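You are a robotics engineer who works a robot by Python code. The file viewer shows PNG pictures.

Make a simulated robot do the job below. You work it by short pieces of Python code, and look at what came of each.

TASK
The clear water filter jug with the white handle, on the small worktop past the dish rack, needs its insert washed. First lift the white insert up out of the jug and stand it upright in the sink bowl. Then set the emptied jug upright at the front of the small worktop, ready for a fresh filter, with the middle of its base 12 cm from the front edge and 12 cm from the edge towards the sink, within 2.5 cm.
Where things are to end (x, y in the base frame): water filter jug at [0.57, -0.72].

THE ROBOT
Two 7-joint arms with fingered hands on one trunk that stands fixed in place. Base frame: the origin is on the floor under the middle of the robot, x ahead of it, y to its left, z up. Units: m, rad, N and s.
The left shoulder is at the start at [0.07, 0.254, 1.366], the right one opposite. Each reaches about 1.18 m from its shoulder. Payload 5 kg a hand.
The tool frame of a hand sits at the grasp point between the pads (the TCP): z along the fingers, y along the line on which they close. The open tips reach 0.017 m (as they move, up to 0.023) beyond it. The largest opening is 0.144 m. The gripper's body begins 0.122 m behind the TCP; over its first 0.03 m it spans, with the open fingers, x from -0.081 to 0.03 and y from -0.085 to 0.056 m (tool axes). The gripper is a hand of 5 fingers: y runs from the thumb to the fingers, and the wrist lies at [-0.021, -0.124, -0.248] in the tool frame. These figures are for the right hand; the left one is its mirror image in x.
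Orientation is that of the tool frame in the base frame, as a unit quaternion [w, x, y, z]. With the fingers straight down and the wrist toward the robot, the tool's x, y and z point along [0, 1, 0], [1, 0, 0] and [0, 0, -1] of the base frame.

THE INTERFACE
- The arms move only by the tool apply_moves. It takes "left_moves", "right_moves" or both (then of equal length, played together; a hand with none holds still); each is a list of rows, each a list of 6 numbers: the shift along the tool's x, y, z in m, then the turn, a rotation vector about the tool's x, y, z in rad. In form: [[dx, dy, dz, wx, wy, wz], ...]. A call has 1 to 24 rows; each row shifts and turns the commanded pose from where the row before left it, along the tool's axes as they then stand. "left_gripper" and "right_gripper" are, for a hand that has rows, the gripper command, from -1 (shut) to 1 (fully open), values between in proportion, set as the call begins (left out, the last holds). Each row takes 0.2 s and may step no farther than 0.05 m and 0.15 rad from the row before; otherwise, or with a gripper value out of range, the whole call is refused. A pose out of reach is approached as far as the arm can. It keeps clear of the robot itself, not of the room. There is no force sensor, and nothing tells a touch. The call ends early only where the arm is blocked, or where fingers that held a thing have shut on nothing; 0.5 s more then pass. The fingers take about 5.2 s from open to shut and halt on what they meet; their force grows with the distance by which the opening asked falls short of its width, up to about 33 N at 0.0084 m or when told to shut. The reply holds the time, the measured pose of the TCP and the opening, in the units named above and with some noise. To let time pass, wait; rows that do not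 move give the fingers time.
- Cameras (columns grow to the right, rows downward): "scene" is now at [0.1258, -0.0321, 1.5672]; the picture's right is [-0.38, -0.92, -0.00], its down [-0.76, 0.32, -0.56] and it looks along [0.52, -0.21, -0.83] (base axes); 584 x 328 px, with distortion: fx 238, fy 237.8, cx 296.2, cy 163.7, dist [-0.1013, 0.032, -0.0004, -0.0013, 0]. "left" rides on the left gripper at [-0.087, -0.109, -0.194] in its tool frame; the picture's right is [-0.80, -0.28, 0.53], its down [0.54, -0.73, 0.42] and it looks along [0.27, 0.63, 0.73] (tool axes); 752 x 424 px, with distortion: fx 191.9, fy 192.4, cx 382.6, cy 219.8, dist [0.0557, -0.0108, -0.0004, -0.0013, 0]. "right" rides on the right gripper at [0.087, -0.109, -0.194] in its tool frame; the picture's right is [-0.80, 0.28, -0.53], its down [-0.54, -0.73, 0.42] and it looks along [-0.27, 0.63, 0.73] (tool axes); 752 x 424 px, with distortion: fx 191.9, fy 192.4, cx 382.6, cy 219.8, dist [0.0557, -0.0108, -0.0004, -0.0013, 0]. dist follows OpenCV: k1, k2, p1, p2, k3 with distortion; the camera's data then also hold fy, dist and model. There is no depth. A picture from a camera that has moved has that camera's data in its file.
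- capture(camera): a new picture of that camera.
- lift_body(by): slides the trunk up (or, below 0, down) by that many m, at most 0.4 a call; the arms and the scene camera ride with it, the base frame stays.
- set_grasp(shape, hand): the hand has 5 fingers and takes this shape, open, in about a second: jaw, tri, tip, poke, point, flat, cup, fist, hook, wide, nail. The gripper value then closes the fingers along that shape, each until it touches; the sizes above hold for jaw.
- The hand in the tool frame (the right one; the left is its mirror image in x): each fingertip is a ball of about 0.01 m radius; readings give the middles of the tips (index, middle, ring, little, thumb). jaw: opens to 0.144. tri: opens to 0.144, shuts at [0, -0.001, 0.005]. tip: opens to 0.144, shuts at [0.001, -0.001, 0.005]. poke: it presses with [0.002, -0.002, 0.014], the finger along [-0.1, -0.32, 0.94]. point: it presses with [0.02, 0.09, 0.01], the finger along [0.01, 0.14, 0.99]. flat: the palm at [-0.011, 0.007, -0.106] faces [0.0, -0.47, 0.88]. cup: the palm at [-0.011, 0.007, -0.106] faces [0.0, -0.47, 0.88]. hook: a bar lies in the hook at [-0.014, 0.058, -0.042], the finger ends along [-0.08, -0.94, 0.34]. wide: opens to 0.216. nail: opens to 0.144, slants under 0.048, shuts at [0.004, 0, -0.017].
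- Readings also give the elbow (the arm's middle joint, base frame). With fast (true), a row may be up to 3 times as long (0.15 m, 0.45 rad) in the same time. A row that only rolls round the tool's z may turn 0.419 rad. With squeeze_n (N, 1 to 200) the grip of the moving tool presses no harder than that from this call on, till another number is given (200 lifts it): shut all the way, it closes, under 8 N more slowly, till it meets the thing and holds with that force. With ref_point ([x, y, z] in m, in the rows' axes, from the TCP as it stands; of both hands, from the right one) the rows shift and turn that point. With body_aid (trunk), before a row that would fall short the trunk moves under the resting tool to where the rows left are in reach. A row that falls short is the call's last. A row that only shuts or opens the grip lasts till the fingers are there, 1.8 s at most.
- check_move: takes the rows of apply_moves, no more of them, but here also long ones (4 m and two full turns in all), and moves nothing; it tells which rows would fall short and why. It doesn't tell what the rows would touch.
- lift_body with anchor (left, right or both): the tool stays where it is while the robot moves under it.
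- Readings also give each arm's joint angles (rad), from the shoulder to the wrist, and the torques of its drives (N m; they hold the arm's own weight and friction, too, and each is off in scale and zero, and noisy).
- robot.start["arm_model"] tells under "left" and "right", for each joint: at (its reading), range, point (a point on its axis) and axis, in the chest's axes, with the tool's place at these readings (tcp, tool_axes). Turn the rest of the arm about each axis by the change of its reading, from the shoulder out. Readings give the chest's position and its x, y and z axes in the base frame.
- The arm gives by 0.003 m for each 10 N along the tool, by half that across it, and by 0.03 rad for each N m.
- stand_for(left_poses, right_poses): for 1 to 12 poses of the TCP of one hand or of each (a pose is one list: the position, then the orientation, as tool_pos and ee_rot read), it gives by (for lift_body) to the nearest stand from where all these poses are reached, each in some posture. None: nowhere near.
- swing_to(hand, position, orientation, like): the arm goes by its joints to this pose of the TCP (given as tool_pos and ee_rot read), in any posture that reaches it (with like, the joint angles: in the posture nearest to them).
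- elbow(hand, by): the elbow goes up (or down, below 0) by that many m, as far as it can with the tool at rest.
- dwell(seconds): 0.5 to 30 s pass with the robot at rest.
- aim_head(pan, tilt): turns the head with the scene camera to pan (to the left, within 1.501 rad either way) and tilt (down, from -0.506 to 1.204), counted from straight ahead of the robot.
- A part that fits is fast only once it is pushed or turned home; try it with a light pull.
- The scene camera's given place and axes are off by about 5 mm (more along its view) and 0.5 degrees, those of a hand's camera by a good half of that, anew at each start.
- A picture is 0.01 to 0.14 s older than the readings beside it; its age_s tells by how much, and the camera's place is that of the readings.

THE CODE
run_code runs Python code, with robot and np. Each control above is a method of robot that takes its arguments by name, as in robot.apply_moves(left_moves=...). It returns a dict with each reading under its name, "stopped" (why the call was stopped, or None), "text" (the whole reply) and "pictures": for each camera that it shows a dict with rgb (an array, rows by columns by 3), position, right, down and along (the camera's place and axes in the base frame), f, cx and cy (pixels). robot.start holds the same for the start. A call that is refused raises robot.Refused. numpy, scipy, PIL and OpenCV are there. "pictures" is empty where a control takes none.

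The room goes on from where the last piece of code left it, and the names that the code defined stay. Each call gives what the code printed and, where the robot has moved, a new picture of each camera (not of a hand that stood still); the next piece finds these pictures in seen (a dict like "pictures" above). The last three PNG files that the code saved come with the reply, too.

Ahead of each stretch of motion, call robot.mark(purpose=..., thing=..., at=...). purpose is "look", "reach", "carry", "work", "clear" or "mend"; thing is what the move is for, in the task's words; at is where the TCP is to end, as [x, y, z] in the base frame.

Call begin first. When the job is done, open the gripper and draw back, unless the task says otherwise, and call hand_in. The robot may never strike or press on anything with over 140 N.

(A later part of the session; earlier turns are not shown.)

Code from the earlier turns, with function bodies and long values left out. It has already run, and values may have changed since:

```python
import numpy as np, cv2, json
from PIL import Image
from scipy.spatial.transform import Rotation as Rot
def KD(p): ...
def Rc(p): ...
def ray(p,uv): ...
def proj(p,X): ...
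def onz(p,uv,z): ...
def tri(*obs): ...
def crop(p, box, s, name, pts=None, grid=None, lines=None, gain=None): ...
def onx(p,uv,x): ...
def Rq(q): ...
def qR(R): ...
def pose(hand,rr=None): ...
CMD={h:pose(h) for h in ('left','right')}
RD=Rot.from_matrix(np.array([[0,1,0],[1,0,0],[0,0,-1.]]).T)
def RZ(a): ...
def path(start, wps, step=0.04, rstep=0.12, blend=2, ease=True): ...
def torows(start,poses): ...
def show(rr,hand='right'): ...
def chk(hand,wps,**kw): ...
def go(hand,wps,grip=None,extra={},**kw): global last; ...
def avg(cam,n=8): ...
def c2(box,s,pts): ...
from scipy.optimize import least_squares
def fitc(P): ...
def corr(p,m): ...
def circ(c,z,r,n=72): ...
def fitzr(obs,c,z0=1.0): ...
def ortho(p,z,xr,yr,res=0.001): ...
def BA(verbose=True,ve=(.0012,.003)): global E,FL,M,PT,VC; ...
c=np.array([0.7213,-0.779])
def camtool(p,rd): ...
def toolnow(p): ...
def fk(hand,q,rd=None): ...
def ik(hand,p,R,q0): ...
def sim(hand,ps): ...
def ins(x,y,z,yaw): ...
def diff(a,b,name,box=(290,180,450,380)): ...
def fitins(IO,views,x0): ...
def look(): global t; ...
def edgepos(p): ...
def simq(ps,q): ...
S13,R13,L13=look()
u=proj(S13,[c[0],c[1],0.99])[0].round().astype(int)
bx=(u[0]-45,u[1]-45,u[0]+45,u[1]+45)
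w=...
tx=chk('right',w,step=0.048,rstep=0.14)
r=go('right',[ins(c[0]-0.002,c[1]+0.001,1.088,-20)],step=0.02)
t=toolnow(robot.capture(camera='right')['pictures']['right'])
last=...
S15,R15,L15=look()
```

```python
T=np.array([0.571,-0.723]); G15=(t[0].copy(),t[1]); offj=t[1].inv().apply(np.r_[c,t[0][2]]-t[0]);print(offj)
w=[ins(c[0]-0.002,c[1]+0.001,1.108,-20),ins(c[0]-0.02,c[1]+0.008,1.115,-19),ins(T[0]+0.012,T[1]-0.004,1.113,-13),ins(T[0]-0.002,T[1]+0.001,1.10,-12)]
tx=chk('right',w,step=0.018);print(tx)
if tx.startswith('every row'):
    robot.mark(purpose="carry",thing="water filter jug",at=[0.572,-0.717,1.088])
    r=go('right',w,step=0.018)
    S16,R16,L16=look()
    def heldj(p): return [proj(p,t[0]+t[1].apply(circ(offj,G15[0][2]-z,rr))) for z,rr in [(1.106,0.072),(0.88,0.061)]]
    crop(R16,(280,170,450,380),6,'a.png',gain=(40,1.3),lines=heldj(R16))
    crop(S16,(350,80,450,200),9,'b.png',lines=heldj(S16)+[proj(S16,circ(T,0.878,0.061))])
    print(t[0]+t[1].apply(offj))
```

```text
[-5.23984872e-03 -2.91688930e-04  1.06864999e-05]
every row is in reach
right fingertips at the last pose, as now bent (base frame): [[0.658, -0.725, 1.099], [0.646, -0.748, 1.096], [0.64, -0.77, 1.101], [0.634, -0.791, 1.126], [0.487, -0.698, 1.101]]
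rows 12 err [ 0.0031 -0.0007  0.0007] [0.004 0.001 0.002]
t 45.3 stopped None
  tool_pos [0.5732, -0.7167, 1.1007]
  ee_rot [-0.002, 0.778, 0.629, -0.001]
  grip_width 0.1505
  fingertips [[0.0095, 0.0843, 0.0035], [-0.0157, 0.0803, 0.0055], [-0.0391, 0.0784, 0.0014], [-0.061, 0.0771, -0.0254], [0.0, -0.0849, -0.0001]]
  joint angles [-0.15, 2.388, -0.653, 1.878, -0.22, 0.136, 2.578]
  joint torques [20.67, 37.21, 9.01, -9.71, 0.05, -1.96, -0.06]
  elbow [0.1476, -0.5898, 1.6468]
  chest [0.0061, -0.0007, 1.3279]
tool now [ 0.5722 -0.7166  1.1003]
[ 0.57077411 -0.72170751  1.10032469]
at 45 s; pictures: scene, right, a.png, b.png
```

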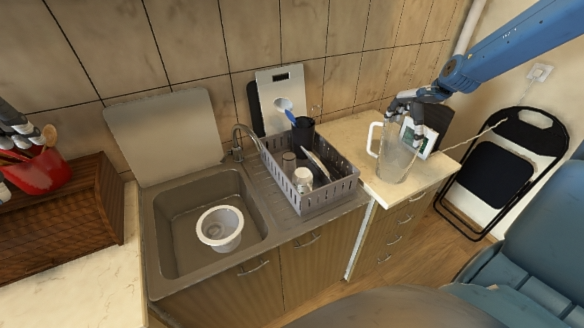

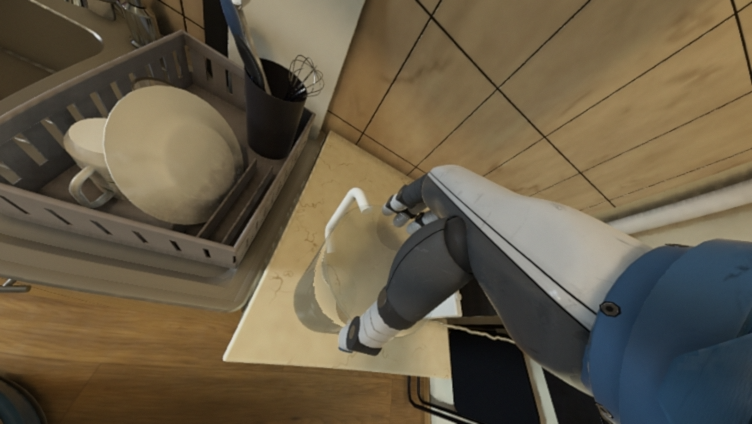

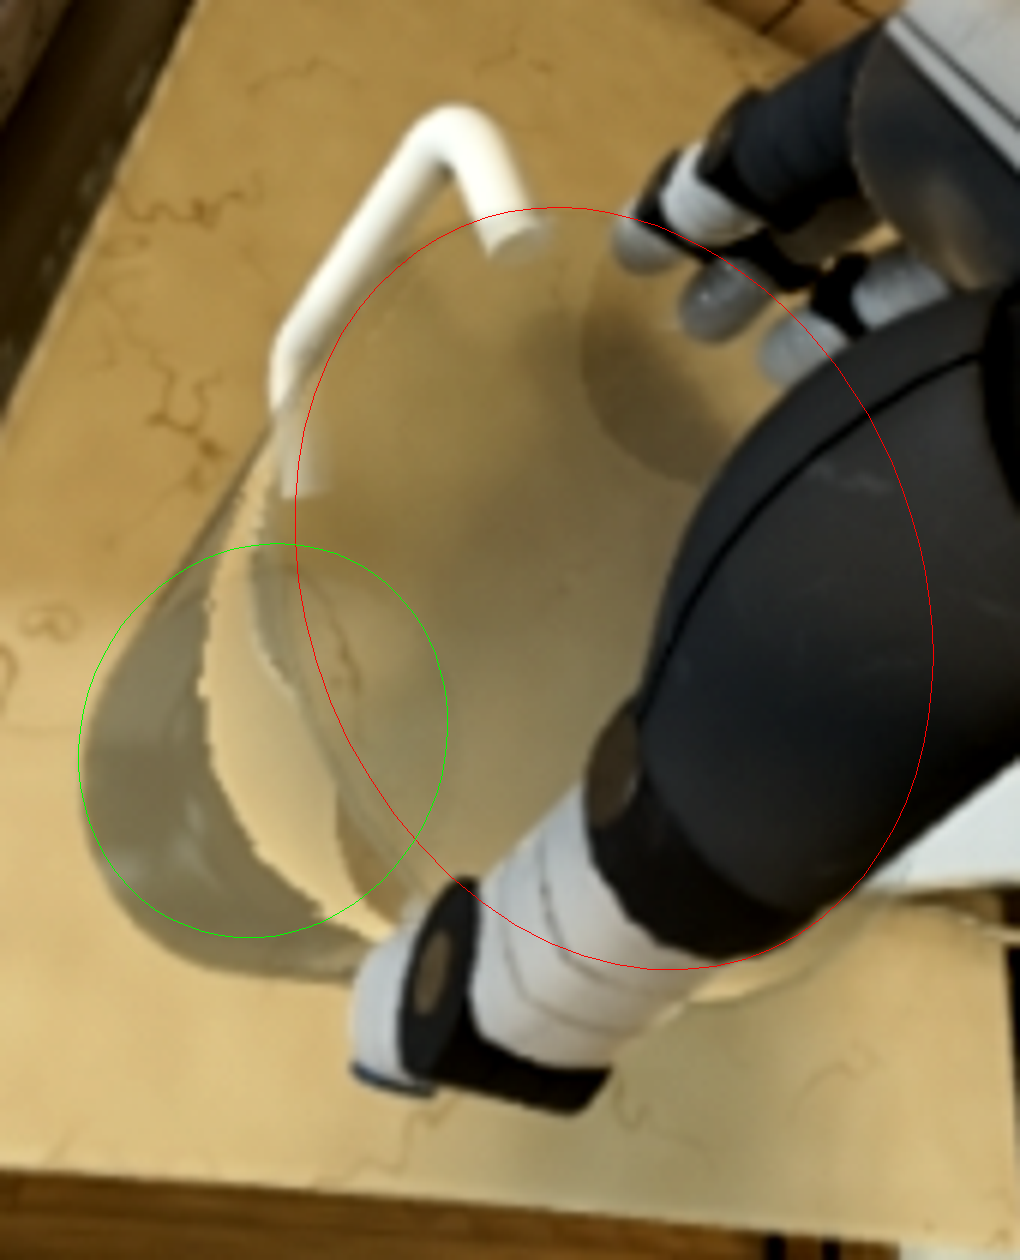

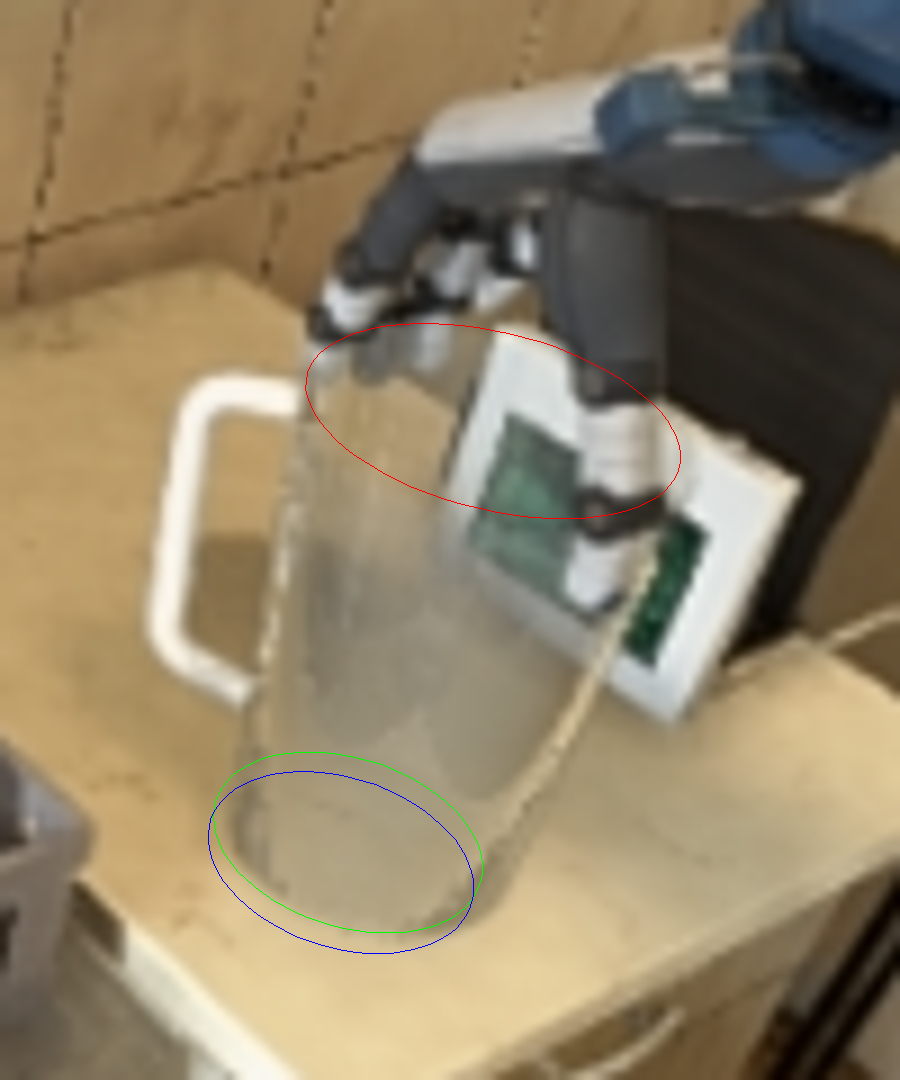

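```python
b16=c2((280,170),6,[(86,720),(79,790),(90,860),(130,928),(190,967),(250,977)])
b15=c2((280,170),6,[(80,695),(71,765),(85,845),(125,908),(180,940),(240,949)])
def fitfix(P,r,x0):
    P=np.array(P)[:,:2];s=least_squares(lambda x:np.linalg.norm(P-x,axis=1)-r,x0);return s.x.round(4),round(float(s.fun.std()),4)
print('before',fitfix([onz(R15,u,0.88) for u in b15],0.063,c),'now',fitfix([onz(R16,u,0.891) for u in b16],0.063,T))
print('front',[onz(R16,u,0.877).round(3) for u in c2((280,170),6,[(0,1168),(500,1202),(900,1238)])],'side',[onz(R16,u,0.877).round(3) for u in c2((280,170),6,[(205,0),(5,425)])])
```

```text
before (array([ 0.7199, -0.7794]), 0.0005) now (array([ 0.5622, -0.7262]), 0.0003)
front [array([ 0.451, -0.684,  0.877]), array([ 0.451, -0.836,  0.877]), array([ 0.452, -1.008,  0.877])] side [array([ 0.86 , -0.609,  0.877]), array([ 0.646, -0.607,  0.877])]
at 45 s; pictures: none, as the robot has not moved
```

```python
p0,R0=CMD['right'];Rn=Rot.from_rotvec([0.017,-0.036,0])*R0
r=go('right',[(p0+[0,0,-0.006],Rn),(p0+[0,0,-0.0125],Rn)],step=0.0028,rstep=0.02,ease=False)
S17,R17,L17=look()
crop(R17,(280,170,450,380),6,'a.png',gain=(40,1.3),lines=[proj(R17,circ(T,0.88,0.063))])
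crop(S17,(350,80,450,200),9,'b.png',lines=[proj(S17,circ(T,0.88,0.061))])
```

```text
rows 5 err [ 0.0022 -0.0001  0.0033] [ 0.004  0.    -0.005]
t 46.5 stopped None
  tool_pos [0.5723, -0.7161, 1.0908]
  ee_rot [0.003, 0.775, 0.631, 0.018]
  grip_width 0.151
  fingertips [[0.0095, 0.0843, 0.0035], [-0.0162, 0.0809, 0.0059], [-0.0391, 0.0784, 0.0014], [-0.061, 0.0771, -0.0254], [0.0009, -0.0839, 0.0007]]
  joint angles [-0.112, 2.334, -0.667, 1.887, -0.23, 0.108, 2.548]
  joint torques [16.74, 35.62, 7.98, -8.27, -0.25, -1.72, -0.19]
  elbow [0.1306, -0.6073, 1.6322]
  chest [0.0058, -0.0023, 1.3282]
tool now [ 0.5732 -0.7164  1.0894]
at 47 s; pictures: scene, right, a.png, b.png
```

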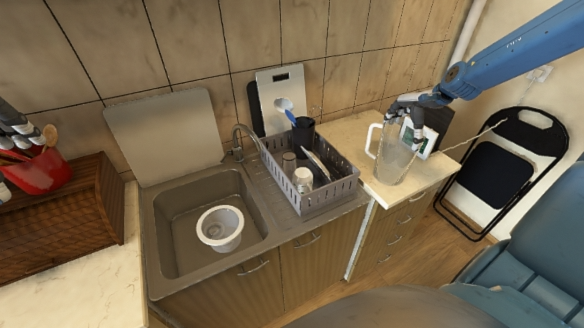

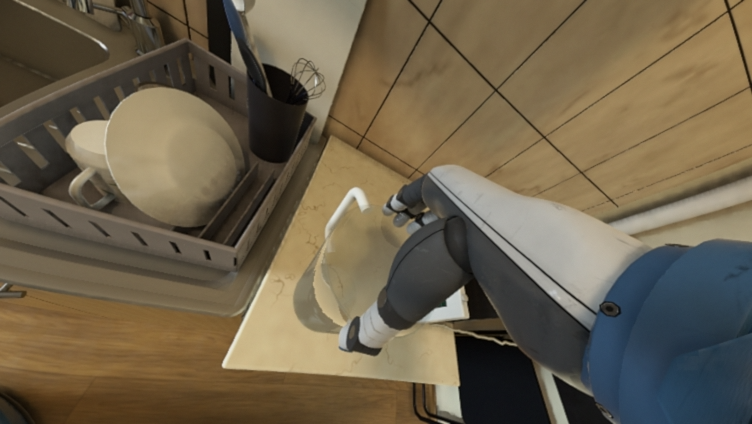

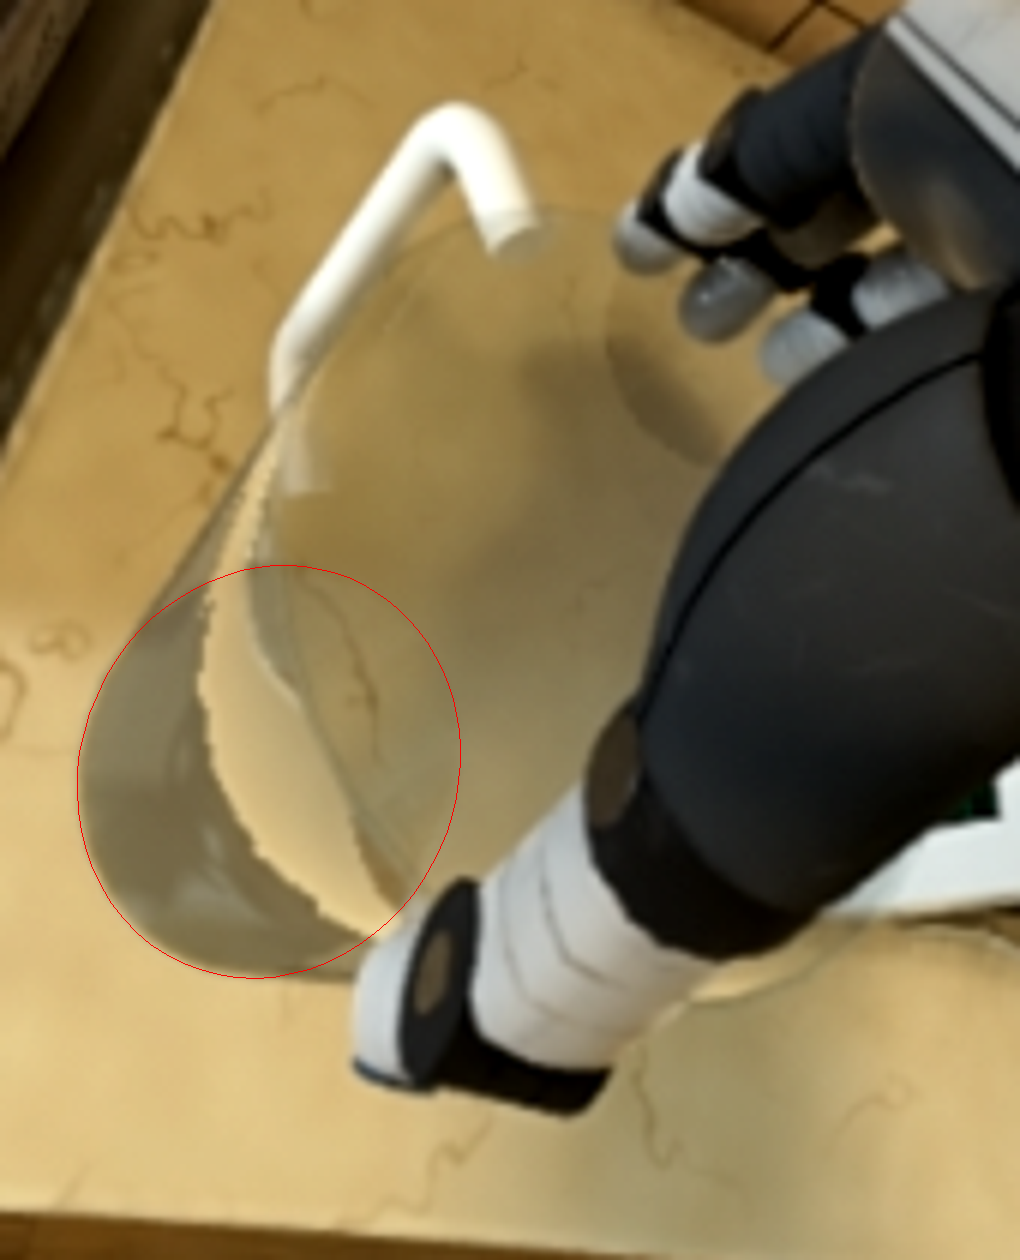

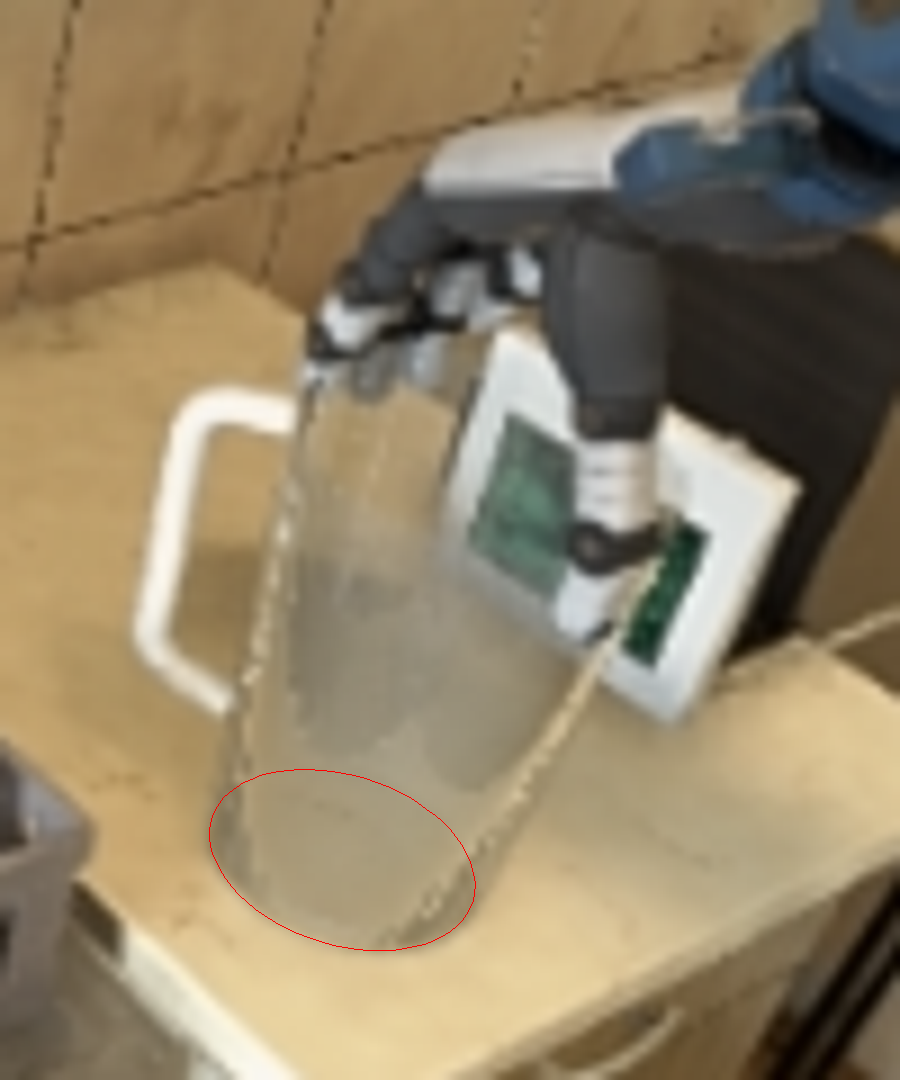

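```python
p0,R0=CMD['right']
robot.mark(purpose="clear",thing="water filter jug",at=[0.55,-0.74,1.22])
last=robot.apply_moves(right_moves=[[0,0,0.0015,0,0,0]]+[[0]*6]*6,right_gripper=0.72); show(last)
CMD['right']=(p0+R0.apply([0,0,0.0015]),R0)
w=[(p0+[0,0,0.07],R0),([0.55,-0.74,1.22],RZ(0)*RD)]
tx=chk('right',w,step=0.03);print(tx)
if last['right_grip_width']>0.175 and tx.startswith('every row'):
    r=go('right',w,step=0.03)
S18,R18,L18=look()
crop(R18,(200,180,420,400),5,'a.png',gain=(40,1.3),lines=[proj(R18,circ([0.57,-0.72],0.88,0.063))])
crop(S18,(340,70,470,220),7,'b.png',lines=[proj(S18,circ([0.57,-0.72],0.88,0.061))])
```

```text
t 48.2 stopped None
  tool_pos [0.5707, -0.7181, 1.086]
  ee_rot [0.004, 0.775, 0.631, 0.018]
  grip_width 0.1846
  fingertips [[0.0078, 0.1035, -0.0102], [-0.0163, 0.1028, -0.0082], [-0.0393, 0.1037, -0.0143], [-0.061, 0.0985, -0.0413], [0.0001, -0.1023, -0.0083]]
  joint angles [-0.113, 2.328, -0.668, 1.887, -0.23, 0.103, 2.545]
  joint torques [17.28, 36.86, 9.32, -8.05, -0.09, -1.63, -0.07]
  elbow [0.1317, -0.6091, 1.6275]
  chest [0.0055, -0.0023, 1.3262]
every row is in reach
right fingertips at the last pose, as now bent (base frame): [[0.654, -0.732, 1.23], [0.654, -0.756, 1.228], [0.656, -0.779, 1.234], [0.651, -0.801, 1.261], [0.448, -0.74, 1.23]]
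rows 6 err [ 0.0015 -0.001   0.0005] [ 0.     0.    -0.006]
t 50.1 stopped None
  tool_pos [0.5515, -0.741, 1.2205]
  ee_rot [0.0, 0.705, 0.709, 0.0]
  grip_width 0.1855
  fingertips [[0.0078, 0.1035, -0.0102], [-0.0162, 0.1031, -0.0093], [-0.0393, 0.1037, -0.0143], [-0.061, 0.0985, -0.0413], [-0.0003, -0.104, -0.01]]
  joint angles [0.113, 2.363, -0.668, 1.74, -0.321, 0.524, 2.447]
  joint torques [14.75, 37.29, 11.59, -9.82, 0.57, -1.51, -0.04]
  elbow [0.0598, -0.5963, 1.6471]
  chest [0.0057, -0.0022, 1.3267]
tool now [ 0.5525 -0.7431  1.2193]
at 50 s; pictures: scene, right, a.png, b.png
```

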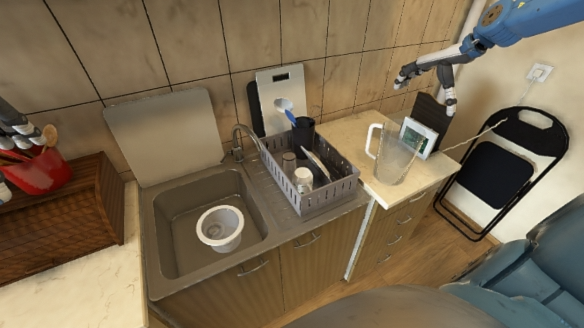

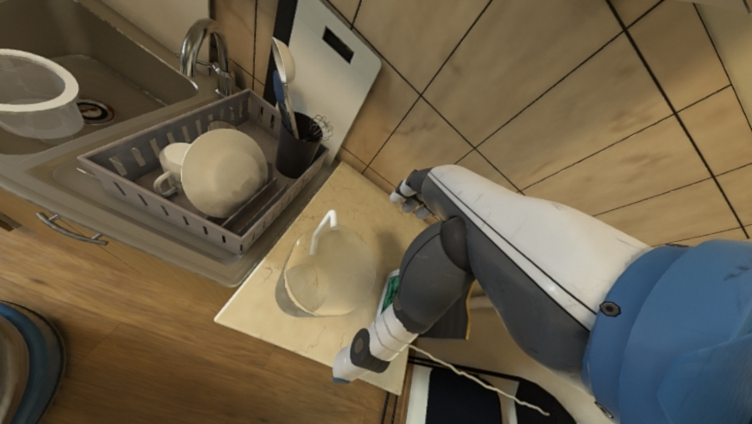

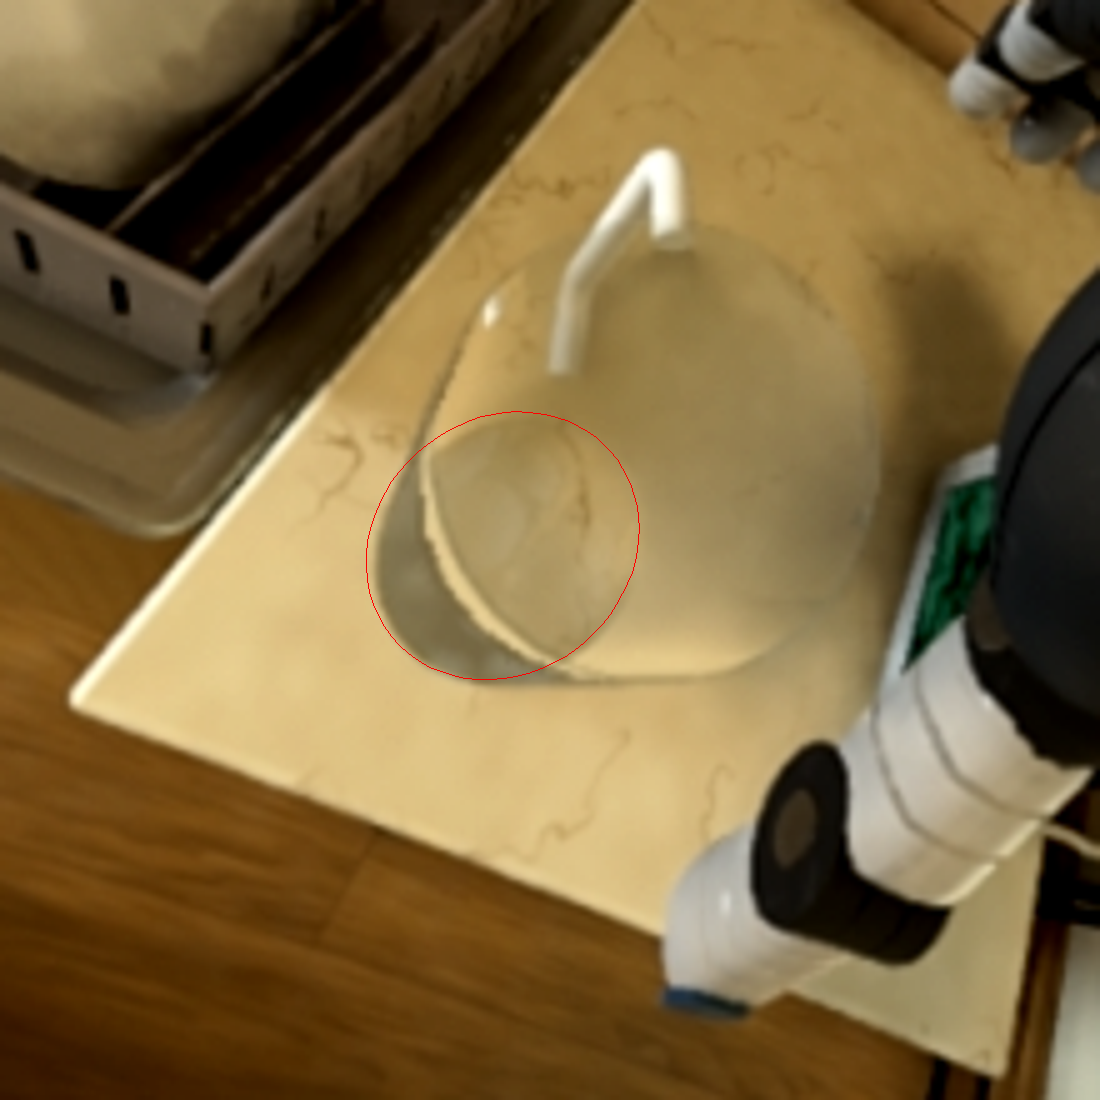

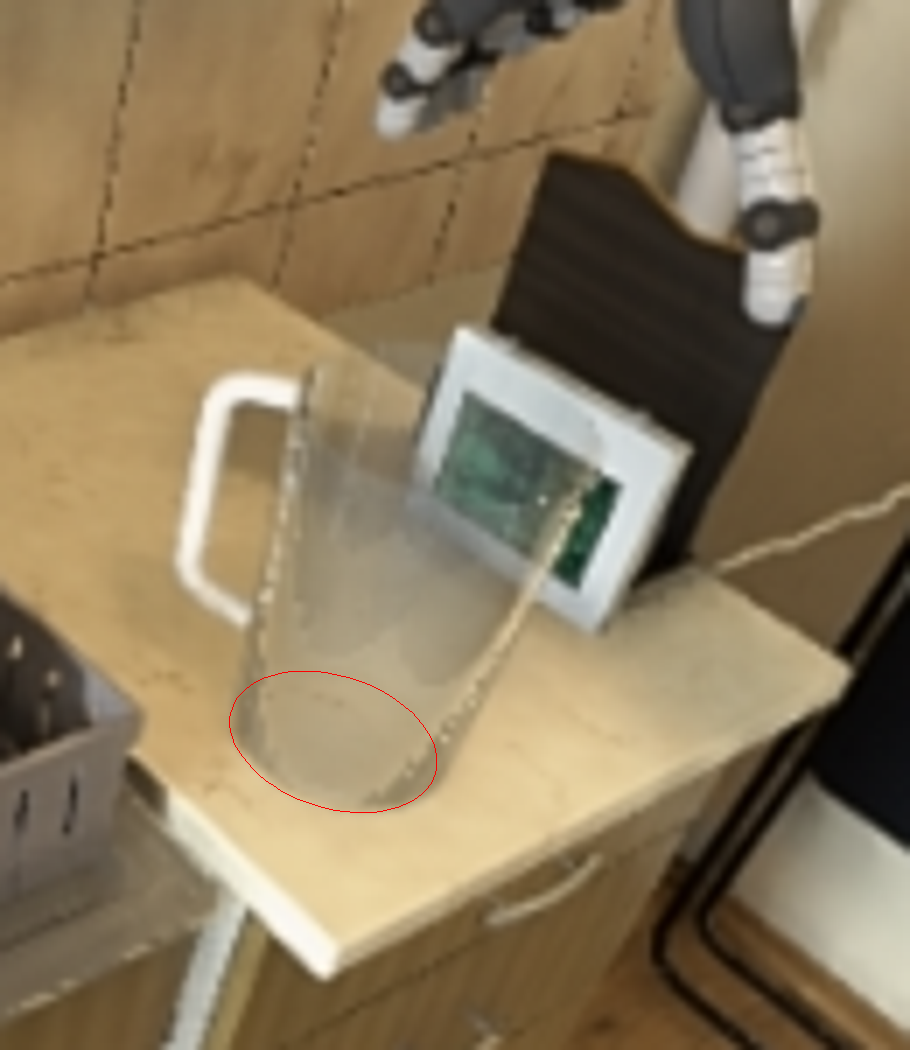

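```python
b18=c2((200,180),5,[(378,530),(373,575),(387,625),(425,668),(480,686)])
print('base',fitfix([onz(R18,u,0.88) for u in b18],0.063,T))
print('front',[onz(R18,u,0.877).round(3) for u in c2((200,180),5,[(82,708),(660,940),(1005,1078)])],'side',[onz(R18,u,0.877).round(3) for u in c2((200,180),5,[(245,500),(642,0)])])
Image.fromarray(np.hstack([ortho(v,0.95,(0.42,1.1),(-1.1,-0.15),0.0014) for v in (VC['S'],S18)])).save('a.png')
crop(S18,(150,160,290,300),6,'b.png',lines=[proj(S18,circ([0.674,-0.044],z,rr)) for z,rr in [(0.866,0.08),(0.762,0.056)]])
```

```text
base (array([ 0.5687, -0.724 ]), 0.0002)
front [array([ 0.452, -0.612,  0.877]), array([ 0.449, -0.871,  0.877]), array([ 0.45 , -1.077,  0.877])] side [array([ 0.537, -0.61 ,  0.877]), array([ 0.916, -0.61 ,  0.877])]
at 50 s; pictures: a.png, b.png
```

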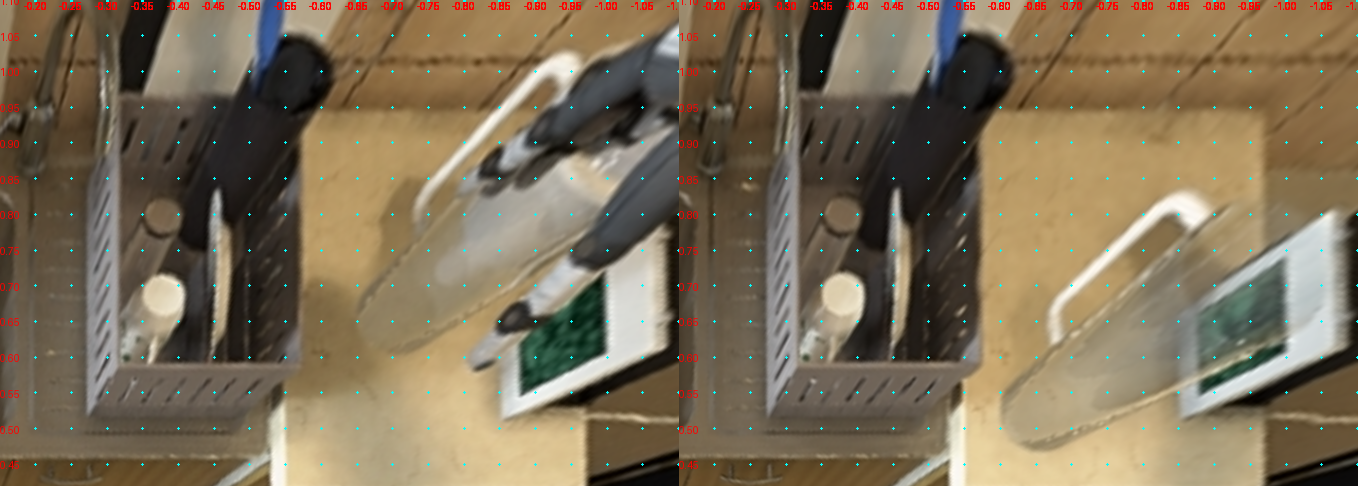

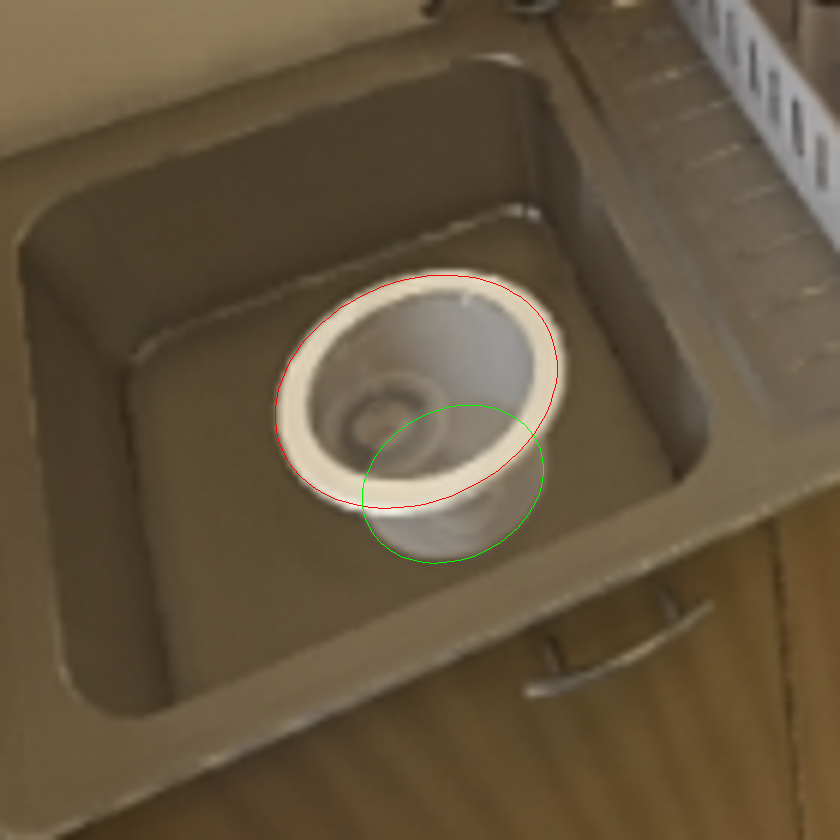

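Request:
hand_in()

```text
Handed in.
```

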